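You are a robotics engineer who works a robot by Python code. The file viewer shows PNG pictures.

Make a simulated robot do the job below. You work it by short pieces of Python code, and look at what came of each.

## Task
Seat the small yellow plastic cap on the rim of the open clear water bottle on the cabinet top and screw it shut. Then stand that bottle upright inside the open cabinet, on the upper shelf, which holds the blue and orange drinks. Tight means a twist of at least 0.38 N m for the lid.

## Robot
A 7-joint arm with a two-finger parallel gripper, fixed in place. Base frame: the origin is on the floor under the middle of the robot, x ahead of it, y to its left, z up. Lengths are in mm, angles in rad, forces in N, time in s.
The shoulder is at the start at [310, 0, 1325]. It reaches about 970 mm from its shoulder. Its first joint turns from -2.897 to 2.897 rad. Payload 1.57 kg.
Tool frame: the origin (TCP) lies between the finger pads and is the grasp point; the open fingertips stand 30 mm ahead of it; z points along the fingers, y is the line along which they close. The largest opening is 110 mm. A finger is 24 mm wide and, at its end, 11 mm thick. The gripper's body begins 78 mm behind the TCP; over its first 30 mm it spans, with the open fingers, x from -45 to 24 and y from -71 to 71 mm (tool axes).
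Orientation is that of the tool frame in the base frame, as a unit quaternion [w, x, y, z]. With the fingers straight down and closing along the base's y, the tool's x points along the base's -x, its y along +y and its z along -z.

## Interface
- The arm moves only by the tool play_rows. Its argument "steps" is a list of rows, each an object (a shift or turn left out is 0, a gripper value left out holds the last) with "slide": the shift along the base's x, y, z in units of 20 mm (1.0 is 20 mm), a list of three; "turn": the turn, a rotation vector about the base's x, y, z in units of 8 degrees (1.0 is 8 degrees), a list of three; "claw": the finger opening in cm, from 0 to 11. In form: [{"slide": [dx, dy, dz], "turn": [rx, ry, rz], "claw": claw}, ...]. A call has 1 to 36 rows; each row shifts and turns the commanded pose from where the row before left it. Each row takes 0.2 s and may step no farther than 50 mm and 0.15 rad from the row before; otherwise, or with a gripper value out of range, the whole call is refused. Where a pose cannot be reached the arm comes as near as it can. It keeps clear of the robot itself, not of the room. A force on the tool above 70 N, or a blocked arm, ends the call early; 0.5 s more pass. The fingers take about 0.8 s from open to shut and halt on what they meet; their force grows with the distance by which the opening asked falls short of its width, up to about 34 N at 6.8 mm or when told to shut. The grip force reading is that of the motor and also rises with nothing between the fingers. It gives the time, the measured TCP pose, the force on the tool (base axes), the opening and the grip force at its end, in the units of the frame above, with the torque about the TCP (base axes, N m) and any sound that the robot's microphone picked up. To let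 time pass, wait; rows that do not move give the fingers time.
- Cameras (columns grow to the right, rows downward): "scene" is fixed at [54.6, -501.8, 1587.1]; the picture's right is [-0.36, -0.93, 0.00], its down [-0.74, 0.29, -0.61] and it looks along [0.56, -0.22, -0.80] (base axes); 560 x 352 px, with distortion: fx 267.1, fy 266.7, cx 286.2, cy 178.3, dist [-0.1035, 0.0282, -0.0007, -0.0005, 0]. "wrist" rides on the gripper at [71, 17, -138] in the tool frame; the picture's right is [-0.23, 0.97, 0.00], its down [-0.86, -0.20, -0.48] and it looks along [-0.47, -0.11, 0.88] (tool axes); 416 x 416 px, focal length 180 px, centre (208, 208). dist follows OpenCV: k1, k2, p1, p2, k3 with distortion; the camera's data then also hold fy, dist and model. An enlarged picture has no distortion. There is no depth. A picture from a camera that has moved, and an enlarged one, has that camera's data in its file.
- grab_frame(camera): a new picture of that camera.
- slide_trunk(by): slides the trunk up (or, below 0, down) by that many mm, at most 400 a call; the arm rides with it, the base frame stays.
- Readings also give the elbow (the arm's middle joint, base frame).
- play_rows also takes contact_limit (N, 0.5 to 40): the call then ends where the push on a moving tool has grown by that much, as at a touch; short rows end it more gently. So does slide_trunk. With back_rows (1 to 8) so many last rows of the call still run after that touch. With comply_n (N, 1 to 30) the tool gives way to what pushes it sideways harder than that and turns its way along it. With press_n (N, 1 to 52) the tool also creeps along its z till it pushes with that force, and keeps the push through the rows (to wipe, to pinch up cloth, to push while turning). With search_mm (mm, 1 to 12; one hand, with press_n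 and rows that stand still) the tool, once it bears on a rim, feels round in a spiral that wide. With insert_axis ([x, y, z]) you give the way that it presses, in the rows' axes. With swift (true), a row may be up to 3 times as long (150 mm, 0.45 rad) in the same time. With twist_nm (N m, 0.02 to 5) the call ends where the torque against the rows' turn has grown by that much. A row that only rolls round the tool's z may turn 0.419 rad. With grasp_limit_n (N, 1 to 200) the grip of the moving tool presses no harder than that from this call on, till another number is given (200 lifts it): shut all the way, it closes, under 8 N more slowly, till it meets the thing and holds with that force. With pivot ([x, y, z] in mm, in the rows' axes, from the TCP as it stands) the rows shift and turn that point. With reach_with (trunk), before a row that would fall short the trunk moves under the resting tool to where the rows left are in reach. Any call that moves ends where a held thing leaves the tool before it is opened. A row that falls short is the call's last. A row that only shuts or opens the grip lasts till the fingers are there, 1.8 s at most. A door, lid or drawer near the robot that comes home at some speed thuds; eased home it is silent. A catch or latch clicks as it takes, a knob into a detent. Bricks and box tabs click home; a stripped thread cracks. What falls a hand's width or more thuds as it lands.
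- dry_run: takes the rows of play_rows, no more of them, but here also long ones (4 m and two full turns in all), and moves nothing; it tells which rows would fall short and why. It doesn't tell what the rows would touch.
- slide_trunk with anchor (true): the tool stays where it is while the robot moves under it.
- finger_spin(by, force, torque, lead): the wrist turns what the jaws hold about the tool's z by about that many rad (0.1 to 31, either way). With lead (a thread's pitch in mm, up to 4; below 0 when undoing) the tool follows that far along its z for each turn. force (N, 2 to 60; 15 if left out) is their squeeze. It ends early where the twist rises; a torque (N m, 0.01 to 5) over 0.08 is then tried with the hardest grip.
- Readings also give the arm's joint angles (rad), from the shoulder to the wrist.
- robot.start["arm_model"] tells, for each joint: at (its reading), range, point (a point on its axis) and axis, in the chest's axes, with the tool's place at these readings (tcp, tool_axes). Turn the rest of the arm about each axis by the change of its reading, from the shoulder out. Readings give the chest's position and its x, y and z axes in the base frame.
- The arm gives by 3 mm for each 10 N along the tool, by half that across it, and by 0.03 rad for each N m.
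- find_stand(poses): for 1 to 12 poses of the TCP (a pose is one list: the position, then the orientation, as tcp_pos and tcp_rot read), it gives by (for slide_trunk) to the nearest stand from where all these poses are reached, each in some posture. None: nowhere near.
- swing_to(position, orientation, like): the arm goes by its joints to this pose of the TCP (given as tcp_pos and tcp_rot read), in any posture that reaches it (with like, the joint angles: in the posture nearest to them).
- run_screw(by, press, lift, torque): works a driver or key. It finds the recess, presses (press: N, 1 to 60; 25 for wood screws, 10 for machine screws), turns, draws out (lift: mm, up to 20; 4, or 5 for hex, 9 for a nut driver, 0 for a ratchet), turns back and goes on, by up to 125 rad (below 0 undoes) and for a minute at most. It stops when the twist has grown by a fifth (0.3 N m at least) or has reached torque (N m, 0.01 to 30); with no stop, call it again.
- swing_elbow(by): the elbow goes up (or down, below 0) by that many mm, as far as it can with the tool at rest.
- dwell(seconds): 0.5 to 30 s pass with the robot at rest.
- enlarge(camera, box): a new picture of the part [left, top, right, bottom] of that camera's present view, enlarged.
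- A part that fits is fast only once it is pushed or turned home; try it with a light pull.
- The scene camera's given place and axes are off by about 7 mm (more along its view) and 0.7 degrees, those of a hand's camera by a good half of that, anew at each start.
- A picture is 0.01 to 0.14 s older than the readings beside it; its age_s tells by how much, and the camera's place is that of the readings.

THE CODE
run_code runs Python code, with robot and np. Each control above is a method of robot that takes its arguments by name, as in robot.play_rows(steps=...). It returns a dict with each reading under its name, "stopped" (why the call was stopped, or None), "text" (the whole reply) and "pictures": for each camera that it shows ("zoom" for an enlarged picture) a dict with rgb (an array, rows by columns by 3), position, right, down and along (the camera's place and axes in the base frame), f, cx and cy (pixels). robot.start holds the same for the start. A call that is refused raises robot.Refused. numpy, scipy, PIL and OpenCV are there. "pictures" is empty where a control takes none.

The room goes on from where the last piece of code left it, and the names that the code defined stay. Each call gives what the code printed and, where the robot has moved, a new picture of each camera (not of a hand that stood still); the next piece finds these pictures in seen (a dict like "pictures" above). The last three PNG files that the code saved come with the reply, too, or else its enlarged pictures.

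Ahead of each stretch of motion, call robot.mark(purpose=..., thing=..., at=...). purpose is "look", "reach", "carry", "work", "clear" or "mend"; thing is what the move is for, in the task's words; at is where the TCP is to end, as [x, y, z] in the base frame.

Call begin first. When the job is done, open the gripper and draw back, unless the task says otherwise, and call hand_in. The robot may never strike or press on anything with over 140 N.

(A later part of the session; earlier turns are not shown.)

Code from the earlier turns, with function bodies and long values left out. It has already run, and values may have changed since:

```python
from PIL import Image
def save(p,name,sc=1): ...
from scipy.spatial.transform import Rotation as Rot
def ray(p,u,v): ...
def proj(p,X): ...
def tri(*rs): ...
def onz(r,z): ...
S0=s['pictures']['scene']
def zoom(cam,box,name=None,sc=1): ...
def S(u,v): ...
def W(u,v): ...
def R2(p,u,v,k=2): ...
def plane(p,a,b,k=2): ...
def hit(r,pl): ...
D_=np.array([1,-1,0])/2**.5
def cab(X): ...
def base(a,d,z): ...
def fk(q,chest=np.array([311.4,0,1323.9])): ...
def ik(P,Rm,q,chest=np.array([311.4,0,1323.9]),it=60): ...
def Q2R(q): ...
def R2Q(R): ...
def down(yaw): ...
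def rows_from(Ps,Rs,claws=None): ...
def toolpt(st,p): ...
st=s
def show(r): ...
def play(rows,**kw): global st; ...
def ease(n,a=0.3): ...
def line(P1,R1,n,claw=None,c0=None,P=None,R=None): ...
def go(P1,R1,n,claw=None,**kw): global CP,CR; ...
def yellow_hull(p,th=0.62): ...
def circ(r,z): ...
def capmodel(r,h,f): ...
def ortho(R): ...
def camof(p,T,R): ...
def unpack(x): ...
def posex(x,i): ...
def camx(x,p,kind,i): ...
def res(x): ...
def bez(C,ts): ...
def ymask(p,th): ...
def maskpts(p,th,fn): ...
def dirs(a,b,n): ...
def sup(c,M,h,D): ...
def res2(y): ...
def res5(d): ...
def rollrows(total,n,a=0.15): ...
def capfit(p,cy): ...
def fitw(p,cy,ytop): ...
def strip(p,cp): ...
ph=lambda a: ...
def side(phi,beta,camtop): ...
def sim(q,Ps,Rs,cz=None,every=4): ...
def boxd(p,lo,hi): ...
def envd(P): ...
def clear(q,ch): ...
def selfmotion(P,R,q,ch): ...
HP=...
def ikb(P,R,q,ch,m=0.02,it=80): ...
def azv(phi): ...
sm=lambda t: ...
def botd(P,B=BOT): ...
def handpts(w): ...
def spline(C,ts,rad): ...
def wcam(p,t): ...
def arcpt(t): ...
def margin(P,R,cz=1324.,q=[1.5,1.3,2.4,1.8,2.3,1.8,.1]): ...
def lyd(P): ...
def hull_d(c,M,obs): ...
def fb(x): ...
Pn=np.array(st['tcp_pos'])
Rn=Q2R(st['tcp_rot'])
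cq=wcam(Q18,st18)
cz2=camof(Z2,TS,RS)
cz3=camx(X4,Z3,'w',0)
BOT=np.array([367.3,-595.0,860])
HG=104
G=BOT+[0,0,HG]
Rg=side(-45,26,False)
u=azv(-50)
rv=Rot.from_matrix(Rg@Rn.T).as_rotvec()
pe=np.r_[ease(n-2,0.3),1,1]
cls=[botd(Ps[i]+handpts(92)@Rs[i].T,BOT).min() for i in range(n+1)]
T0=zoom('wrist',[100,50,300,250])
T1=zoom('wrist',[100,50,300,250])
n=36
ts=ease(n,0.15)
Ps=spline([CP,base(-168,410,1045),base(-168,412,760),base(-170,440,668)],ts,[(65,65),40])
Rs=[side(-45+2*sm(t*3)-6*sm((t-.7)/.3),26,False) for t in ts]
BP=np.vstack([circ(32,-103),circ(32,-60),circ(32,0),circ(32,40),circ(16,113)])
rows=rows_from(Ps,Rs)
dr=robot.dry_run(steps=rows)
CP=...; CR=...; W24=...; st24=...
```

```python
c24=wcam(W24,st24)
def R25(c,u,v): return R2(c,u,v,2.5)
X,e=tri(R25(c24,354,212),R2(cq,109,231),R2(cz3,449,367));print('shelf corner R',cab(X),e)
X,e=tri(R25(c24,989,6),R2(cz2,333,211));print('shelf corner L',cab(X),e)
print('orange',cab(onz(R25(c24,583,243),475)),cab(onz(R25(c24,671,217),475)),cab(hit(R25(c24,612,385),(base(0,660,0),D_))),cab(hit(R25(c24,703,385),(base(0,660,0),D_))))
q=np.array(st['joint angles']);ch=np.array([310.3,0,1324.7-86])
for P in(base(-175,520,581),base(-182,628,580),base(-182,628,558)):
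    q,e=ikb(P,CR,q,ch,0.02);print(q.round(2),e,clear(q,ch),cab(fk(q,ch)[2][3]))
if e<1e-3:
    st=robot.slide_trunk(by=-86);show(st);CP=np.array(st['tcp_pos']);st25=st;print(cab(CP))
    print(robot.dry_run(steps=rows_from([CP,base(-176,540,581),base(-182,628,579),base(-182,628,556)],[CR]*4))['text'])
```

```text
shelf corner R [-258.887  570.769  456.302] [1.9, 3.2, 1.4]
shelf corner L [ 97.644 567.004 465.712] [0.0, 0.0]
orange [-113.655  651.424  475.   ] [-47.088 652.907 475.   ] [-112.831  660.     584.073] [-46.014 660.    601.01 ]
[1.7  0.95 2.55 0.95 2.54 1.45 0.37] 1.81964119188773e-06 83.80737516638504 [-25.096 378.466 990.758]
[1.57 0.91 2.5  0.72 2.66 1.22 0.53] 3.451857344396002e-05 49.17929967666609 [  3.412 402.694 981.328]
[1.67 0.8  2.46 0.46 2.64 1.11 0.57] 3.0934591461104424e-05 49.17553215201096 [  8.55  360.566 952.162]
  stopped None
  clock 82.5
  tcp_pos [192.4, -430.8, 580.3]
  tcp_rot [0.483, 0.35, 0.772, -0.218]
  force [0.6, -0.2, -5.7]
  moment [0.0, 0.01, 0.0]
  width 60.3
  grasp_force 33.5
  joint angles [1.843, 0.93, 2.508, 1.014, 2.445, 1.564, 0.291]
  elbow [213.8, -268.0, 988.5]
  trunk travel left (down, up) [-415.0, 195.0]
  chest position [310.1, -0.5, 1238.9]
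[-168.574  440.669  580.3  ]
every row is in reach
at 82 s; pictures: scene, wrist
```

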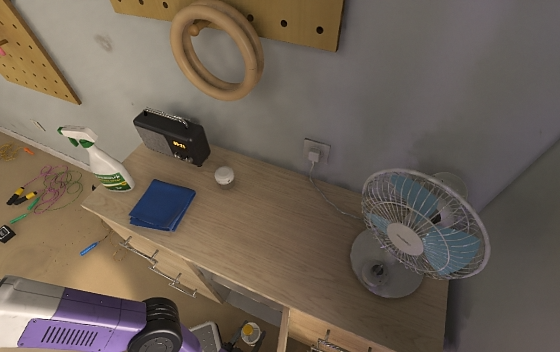

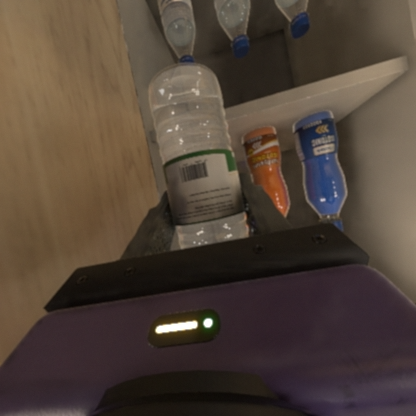

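```python
W25=seen['wrist'];c25=wcam(W25,st25)
X,e=tri(ray(c25,408.5,70),R25(c24,989,6),R2(cz2,333,211));print('shelf corner L',cab(X),e)
ZS=X[2];assert 450<ZS<468
zh=max(ZS,461)+103+18
ts=ease(16,0.25);Ps=bez([CP,base(-175,520,zh+3),base(-180,590,zh+2),base(-182,628,zh-4)],ts)
play(rows_from(Ps,[CR]*len(Ps)));CP=Ps[-1];st26=st;print(cab(np.array(st['tcp_pos'])),cab(np.array(st['elbow'])))
W26=robot.grab_frame(camera='wrist')['pictures']['wrist'];save(W26,'b.png',2.5)
```

```text
shelf corner L [ 98.445 566.586 465.479] [1.7, 0.8, 0.9]
  stopped None
  clock 85.9
  tcp_pos [314.9, -573.0, 582.5]
  tcp_rot [0.483, 0.35, 0.772, -0.218]
  force [0.5, -0.2, -4.0]
  moment [0.03, 0.02, -0.02]
  width 60.3
  grasp_force 33.7
  joint angles [1.599, 0.944, 2.578, 0.745, 2.58, 1.222, 0.49]
  elbow [280.6, -290.1, 989.6]
  joints allow a turn about the tool's z of [2.443, -3.491]
  trunk travel left (down, up) [-415.0, 195.0]
  chest position [310.3, -0.8, 1238.5]
[-182.504  627.84   582.5  ] [ -6.718 403.546 989.6  ]
at 86 s; pictures: scene, wrist, b.png
```

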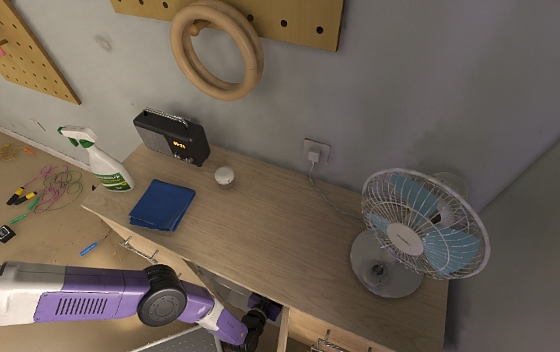

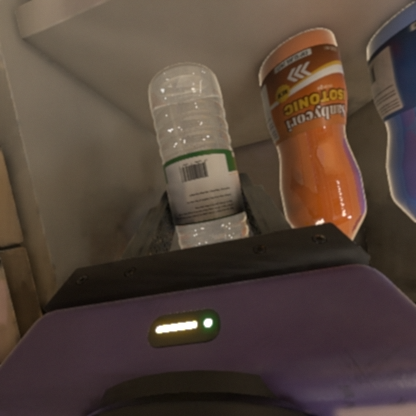

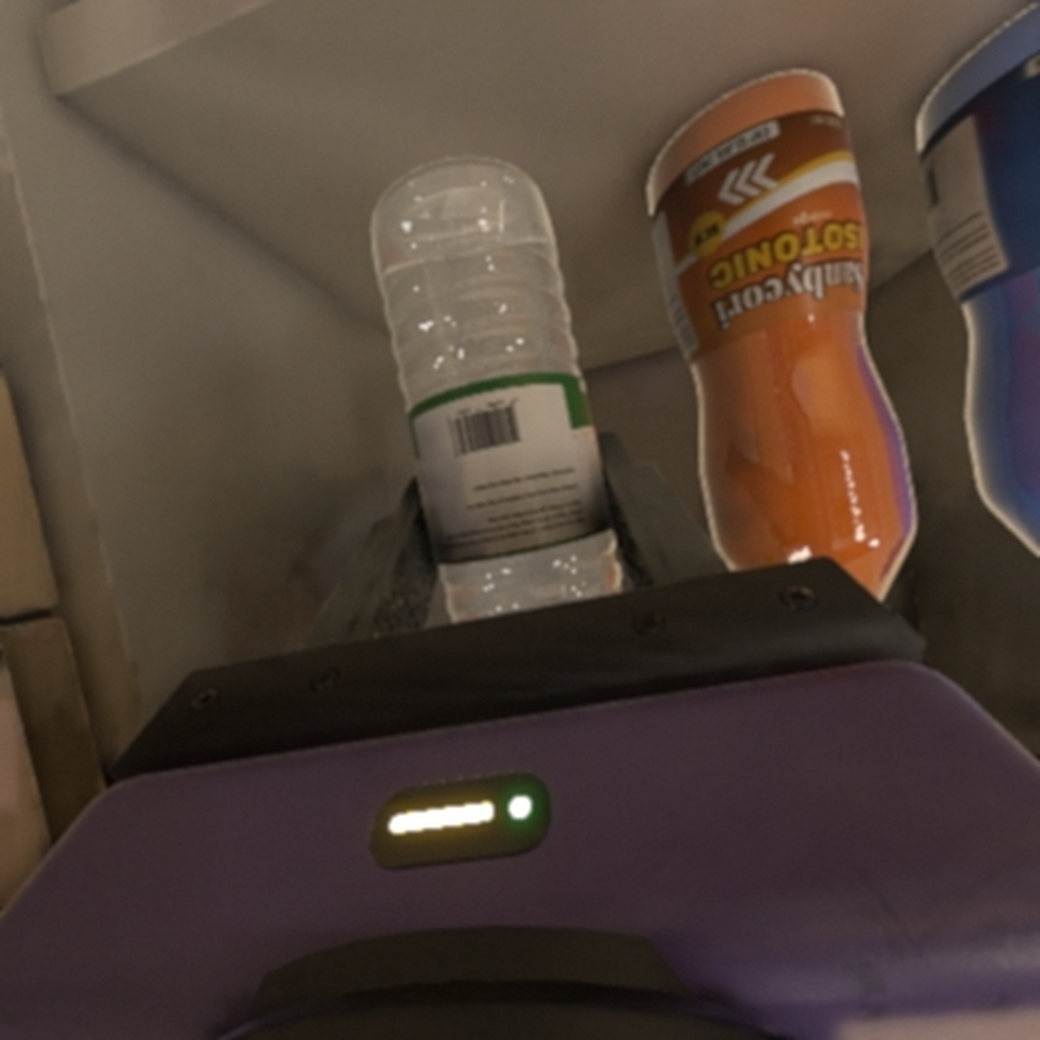

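```python
c26=wcam(W26,st26)
X,e=tri(R25(c26,57,97),R25(c24,354,212),R2(cq,109,231));print('shelf corner R',cab(X),e)
play([{'slide':[0,0,-3/20]}]*3+[{'slide':[0,0,-2/20]}]*10,contact_limit=6);st27=st
W27=robot.grab_frame(camera='wrist')['pictures']['wrist'];save(W27,'b.png',2.5)
```

```text
shelf corner R [-259.946  570.495  458.413] [2.8, 4.0, 1.4]
  stopped stopped in row 9: the force on the tool changed by as much as was asked; the commanded pose now lies on the row's line, as far along as the tool got
  clock 88.3
  tcp_pos [316.6, -573.5, 566.0]
  tcp_rot [0.483, 0.35, 0.772, -0.219]
  force [0.5, -0.7, -4.1]
  moment [0.04, 0.02, -0.01]
  width 60.5
  grasp_force 34.0
  joint angles [1.648, 0.867, 2.557, 0.585, 2.567, 1.152, 0.522]
  elbow [267.4, -266.9, 966.8]
  joints allow a turn about the tool's z of [2.443, -3.491]
  trunk travel left (down, up) [-415.0, 195.0]
  chest position [310.3, -0.7, 1238.5]
  stopped in row 9 the force on the tool changed by as much as was asked; the commanded pose now lies on the row's line, as far along as the tool got
at 88 s; pictures: scene, wrist, b.png
```

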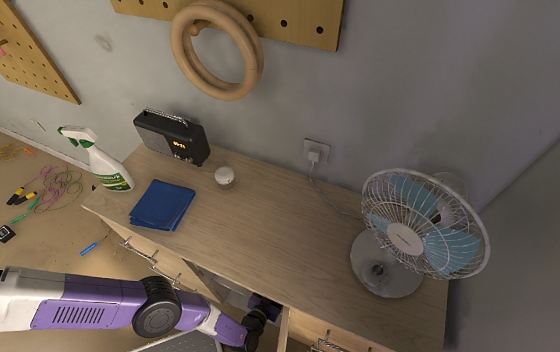

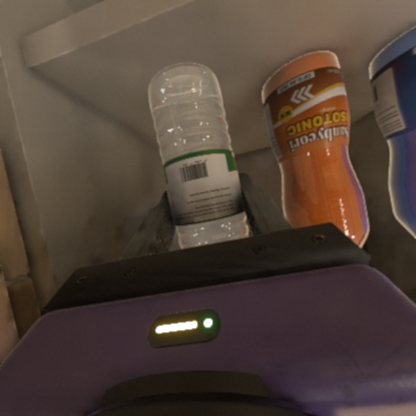

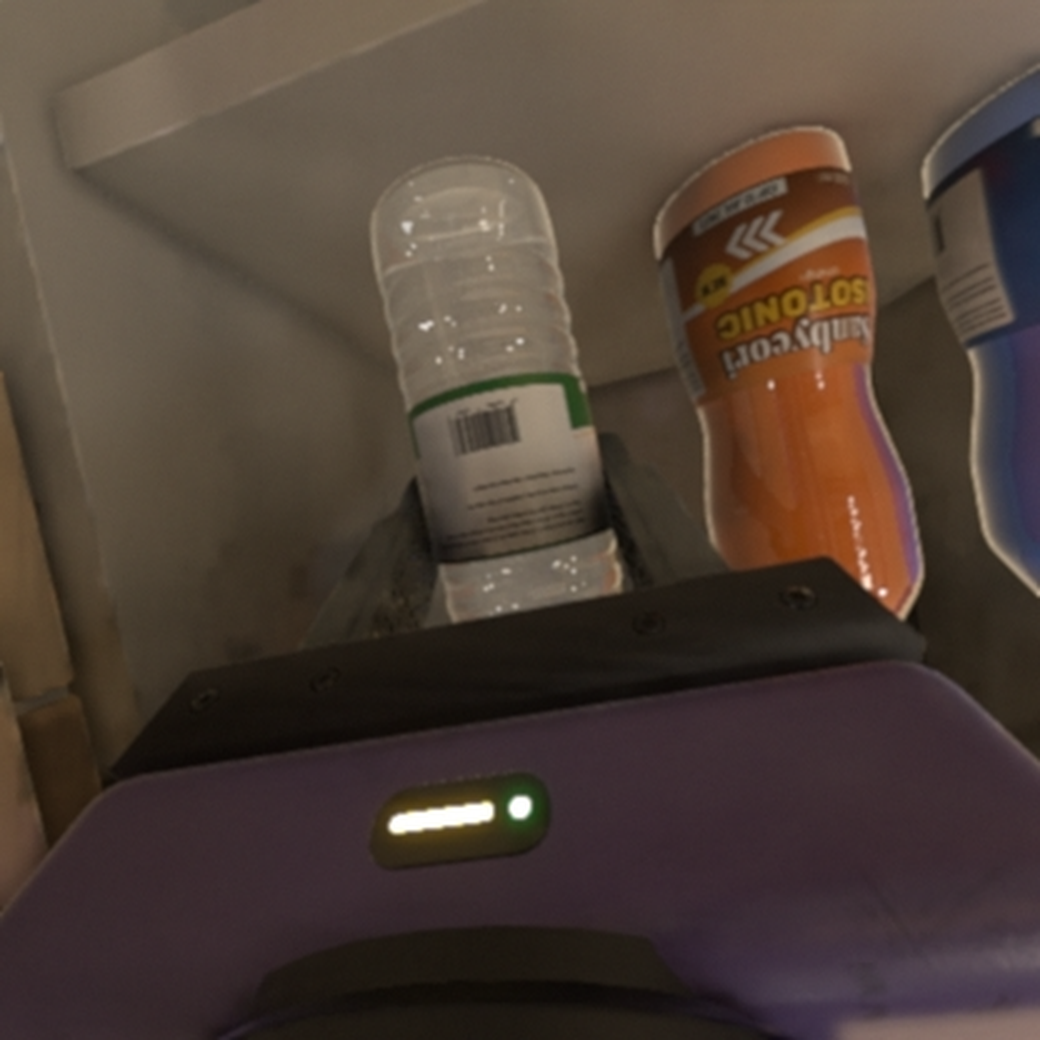

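```python
play([{'slide':[0,0,-1.6/20]}])
if st['force'][2]>-2.0:
    Pn=np.array(st['tcp_pos']);Pe=Pn-195*azv(-48.6)+[0,0,70]
    ts=ease(14,0.3);Ps=bez([Pn,Pn-90*azv(-48.6),Pe+40*azv(-48.6)-[0,0,40],Pe],ts)
    rows=[{'claw':7.6}]+rows_from(Ps,[CR]*len(Ps));dr=robot.dry_run(steps=rows);print(dr['text'])
    if dr['text'].startswith('every row'):
        robot.mark(purpose='clear',thing='water bottle',at=[float(x) for x in Pe])
        play(rows);st28=st
        W28=robot.grab_frame(camera='wrist')['pictures']['wrist']
        V=zoom('wrist',[120,50,350,280]);Image.fromarray(V['rgb'][::-1,::-1]).resize((1040,1040),Image.LANCZOS).save('a.png')
```

```text
stopped None
  clock 88.7
  tcp_pos [316.3, -573.9, 566.1]
  tcp_rot [0.482, 0.351, 0.773, -0.218]
  force [1.5, 1.6, 0.6]
  moment [0.05, 0.08, -0.04]
  width 60.5
  grasp_force 34.4
  joint angles [1.649, 0.866, 2.553, 0.578, 2.566, 1.148, 0.527]
  elbow [268.4, -270.4, 967.0]
  joints allow a turn about the tool's z of [2.443, -3.491]
  trunk travel left (down, up) [-415.0, 195.0]
  chest position [310.2, -0.5, 1238.6]
every row is in reach
  stopped None
  clock 94.3
  tcp_pos [187.0, -427.5, 632.8]
  tcp_rot [0.483, 0.351, 0.772, -0.219]
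  force [-0.3, -0.7, -0.1]
  moment [-0.02, -0.03, -0.05]
  width 76.3
  grasp_force 0.0
  joint angles [1.703, 1.012, 2.428, 1.279, 2.55, 1.744, 0.318]
  elbow [245.6, -303.3, 1012.9]
  joints allow a turn about the tool's z of [2.793, -3.491]
  trunk travel left (down, up) [-415.0, 195.0]
  chest position [310.0, -0.8, 1238.3]
at 94 s; pictures: scene, wrist, a.png
```

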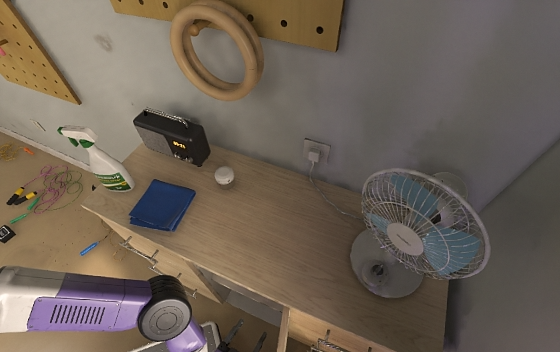

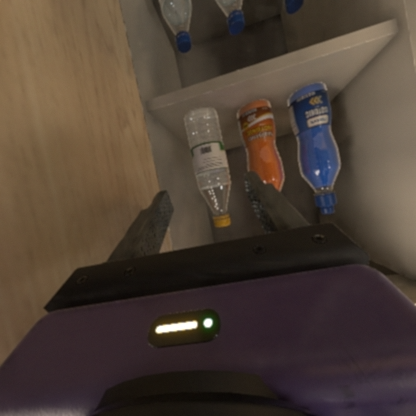

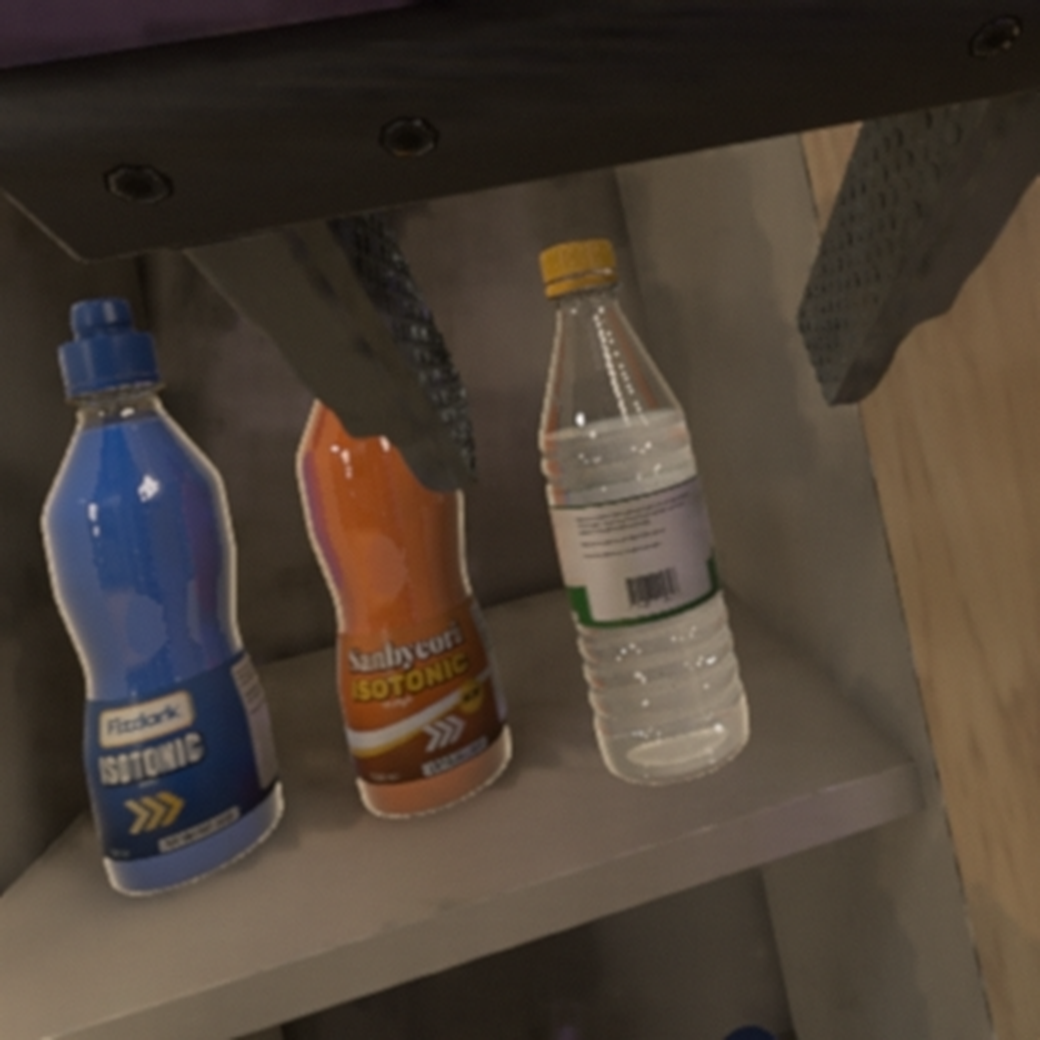

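```python
V1=zoom('wrist',[198,195,246,243]);V2=zoom('wrist',[160,0,250,70])
Image.fromarray(np.hstack([V1['rgb'][::-1,::-1],V2['rgb'][::-1,::-1]])).resize((1664,832),Image.LANCZOS).save('a.png')
Sf=robot.grab_frame(camera='scene')['pictures']['scene']
Image.fromarray(np.vstack([S0['rgb'],Sf['rgb']])).resize((1120,1408),Image.LANCZOS).save('b.png')
c28=wcam(W28,st28);X=hit(ray(c28,222.5,226),(base(0,629,0),D_));print('cap top',cab(X),'mm/px',((X-c28['position'])@c28['along'])/V1['f']/2)
```

```text
cap top [-183.675  629.     681.297] mm/px 0.11235838039769623
at 94 s; pictures: a.png, b.png
```

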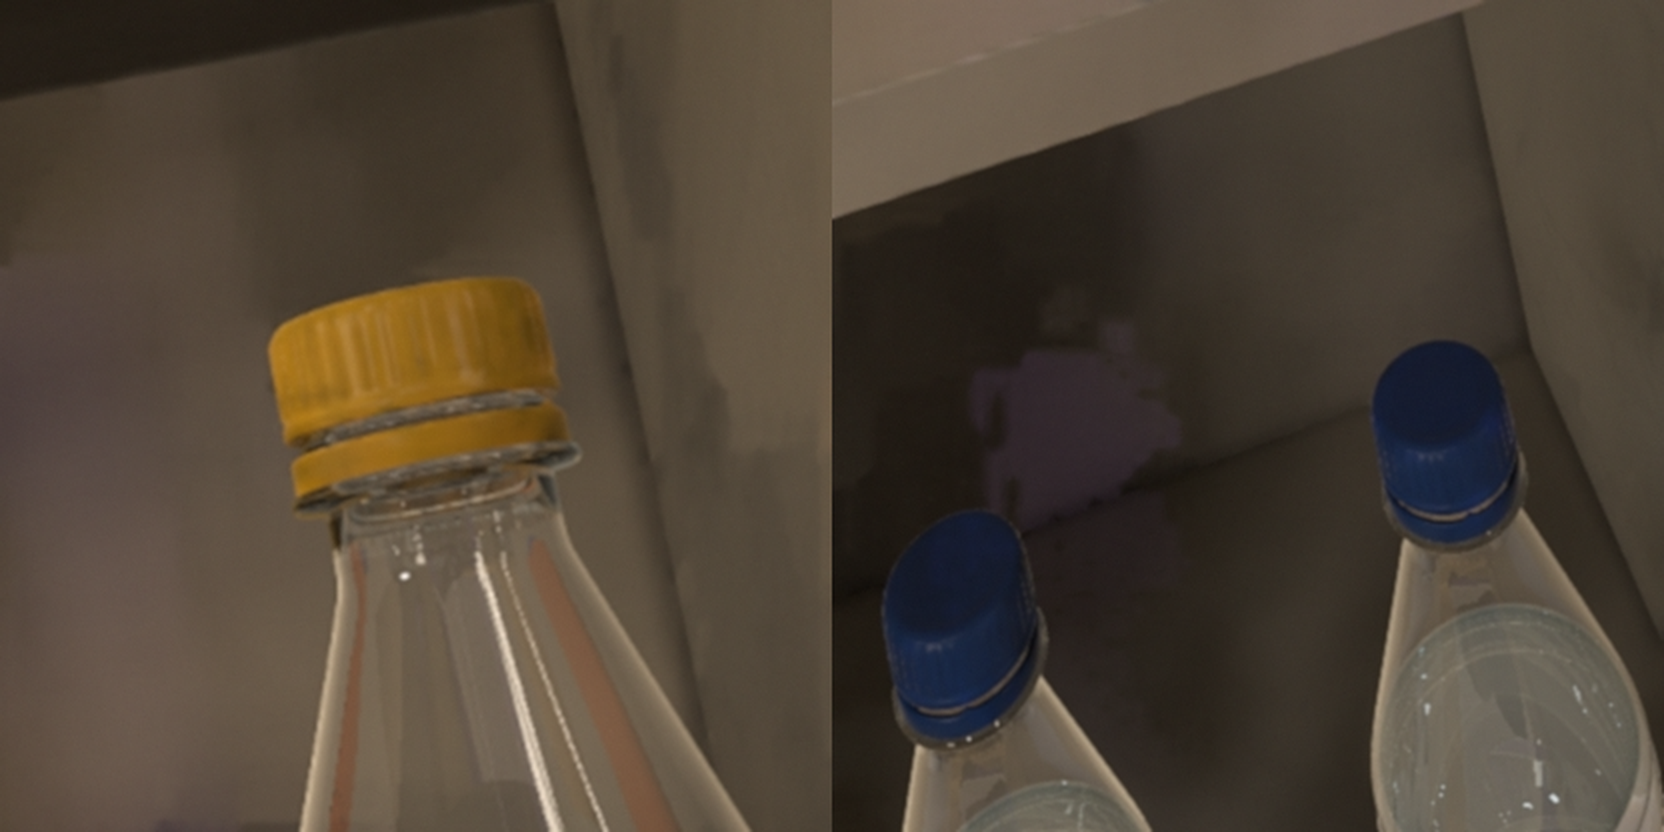

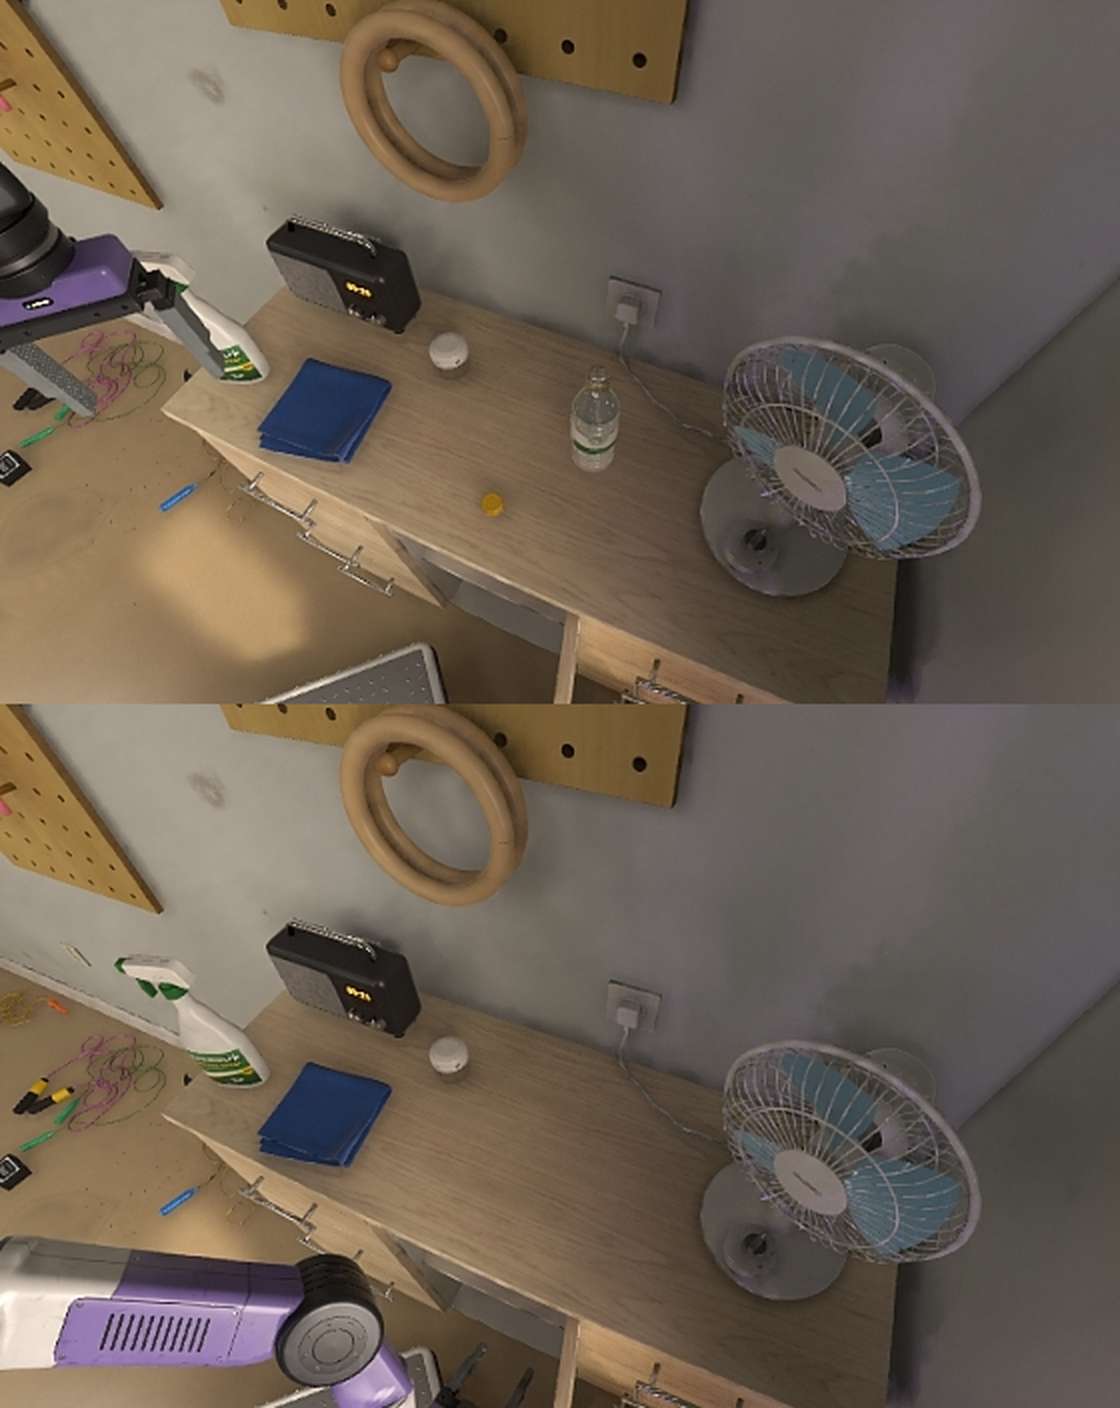

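Request:
hand_in()

```text
Handed in.
```

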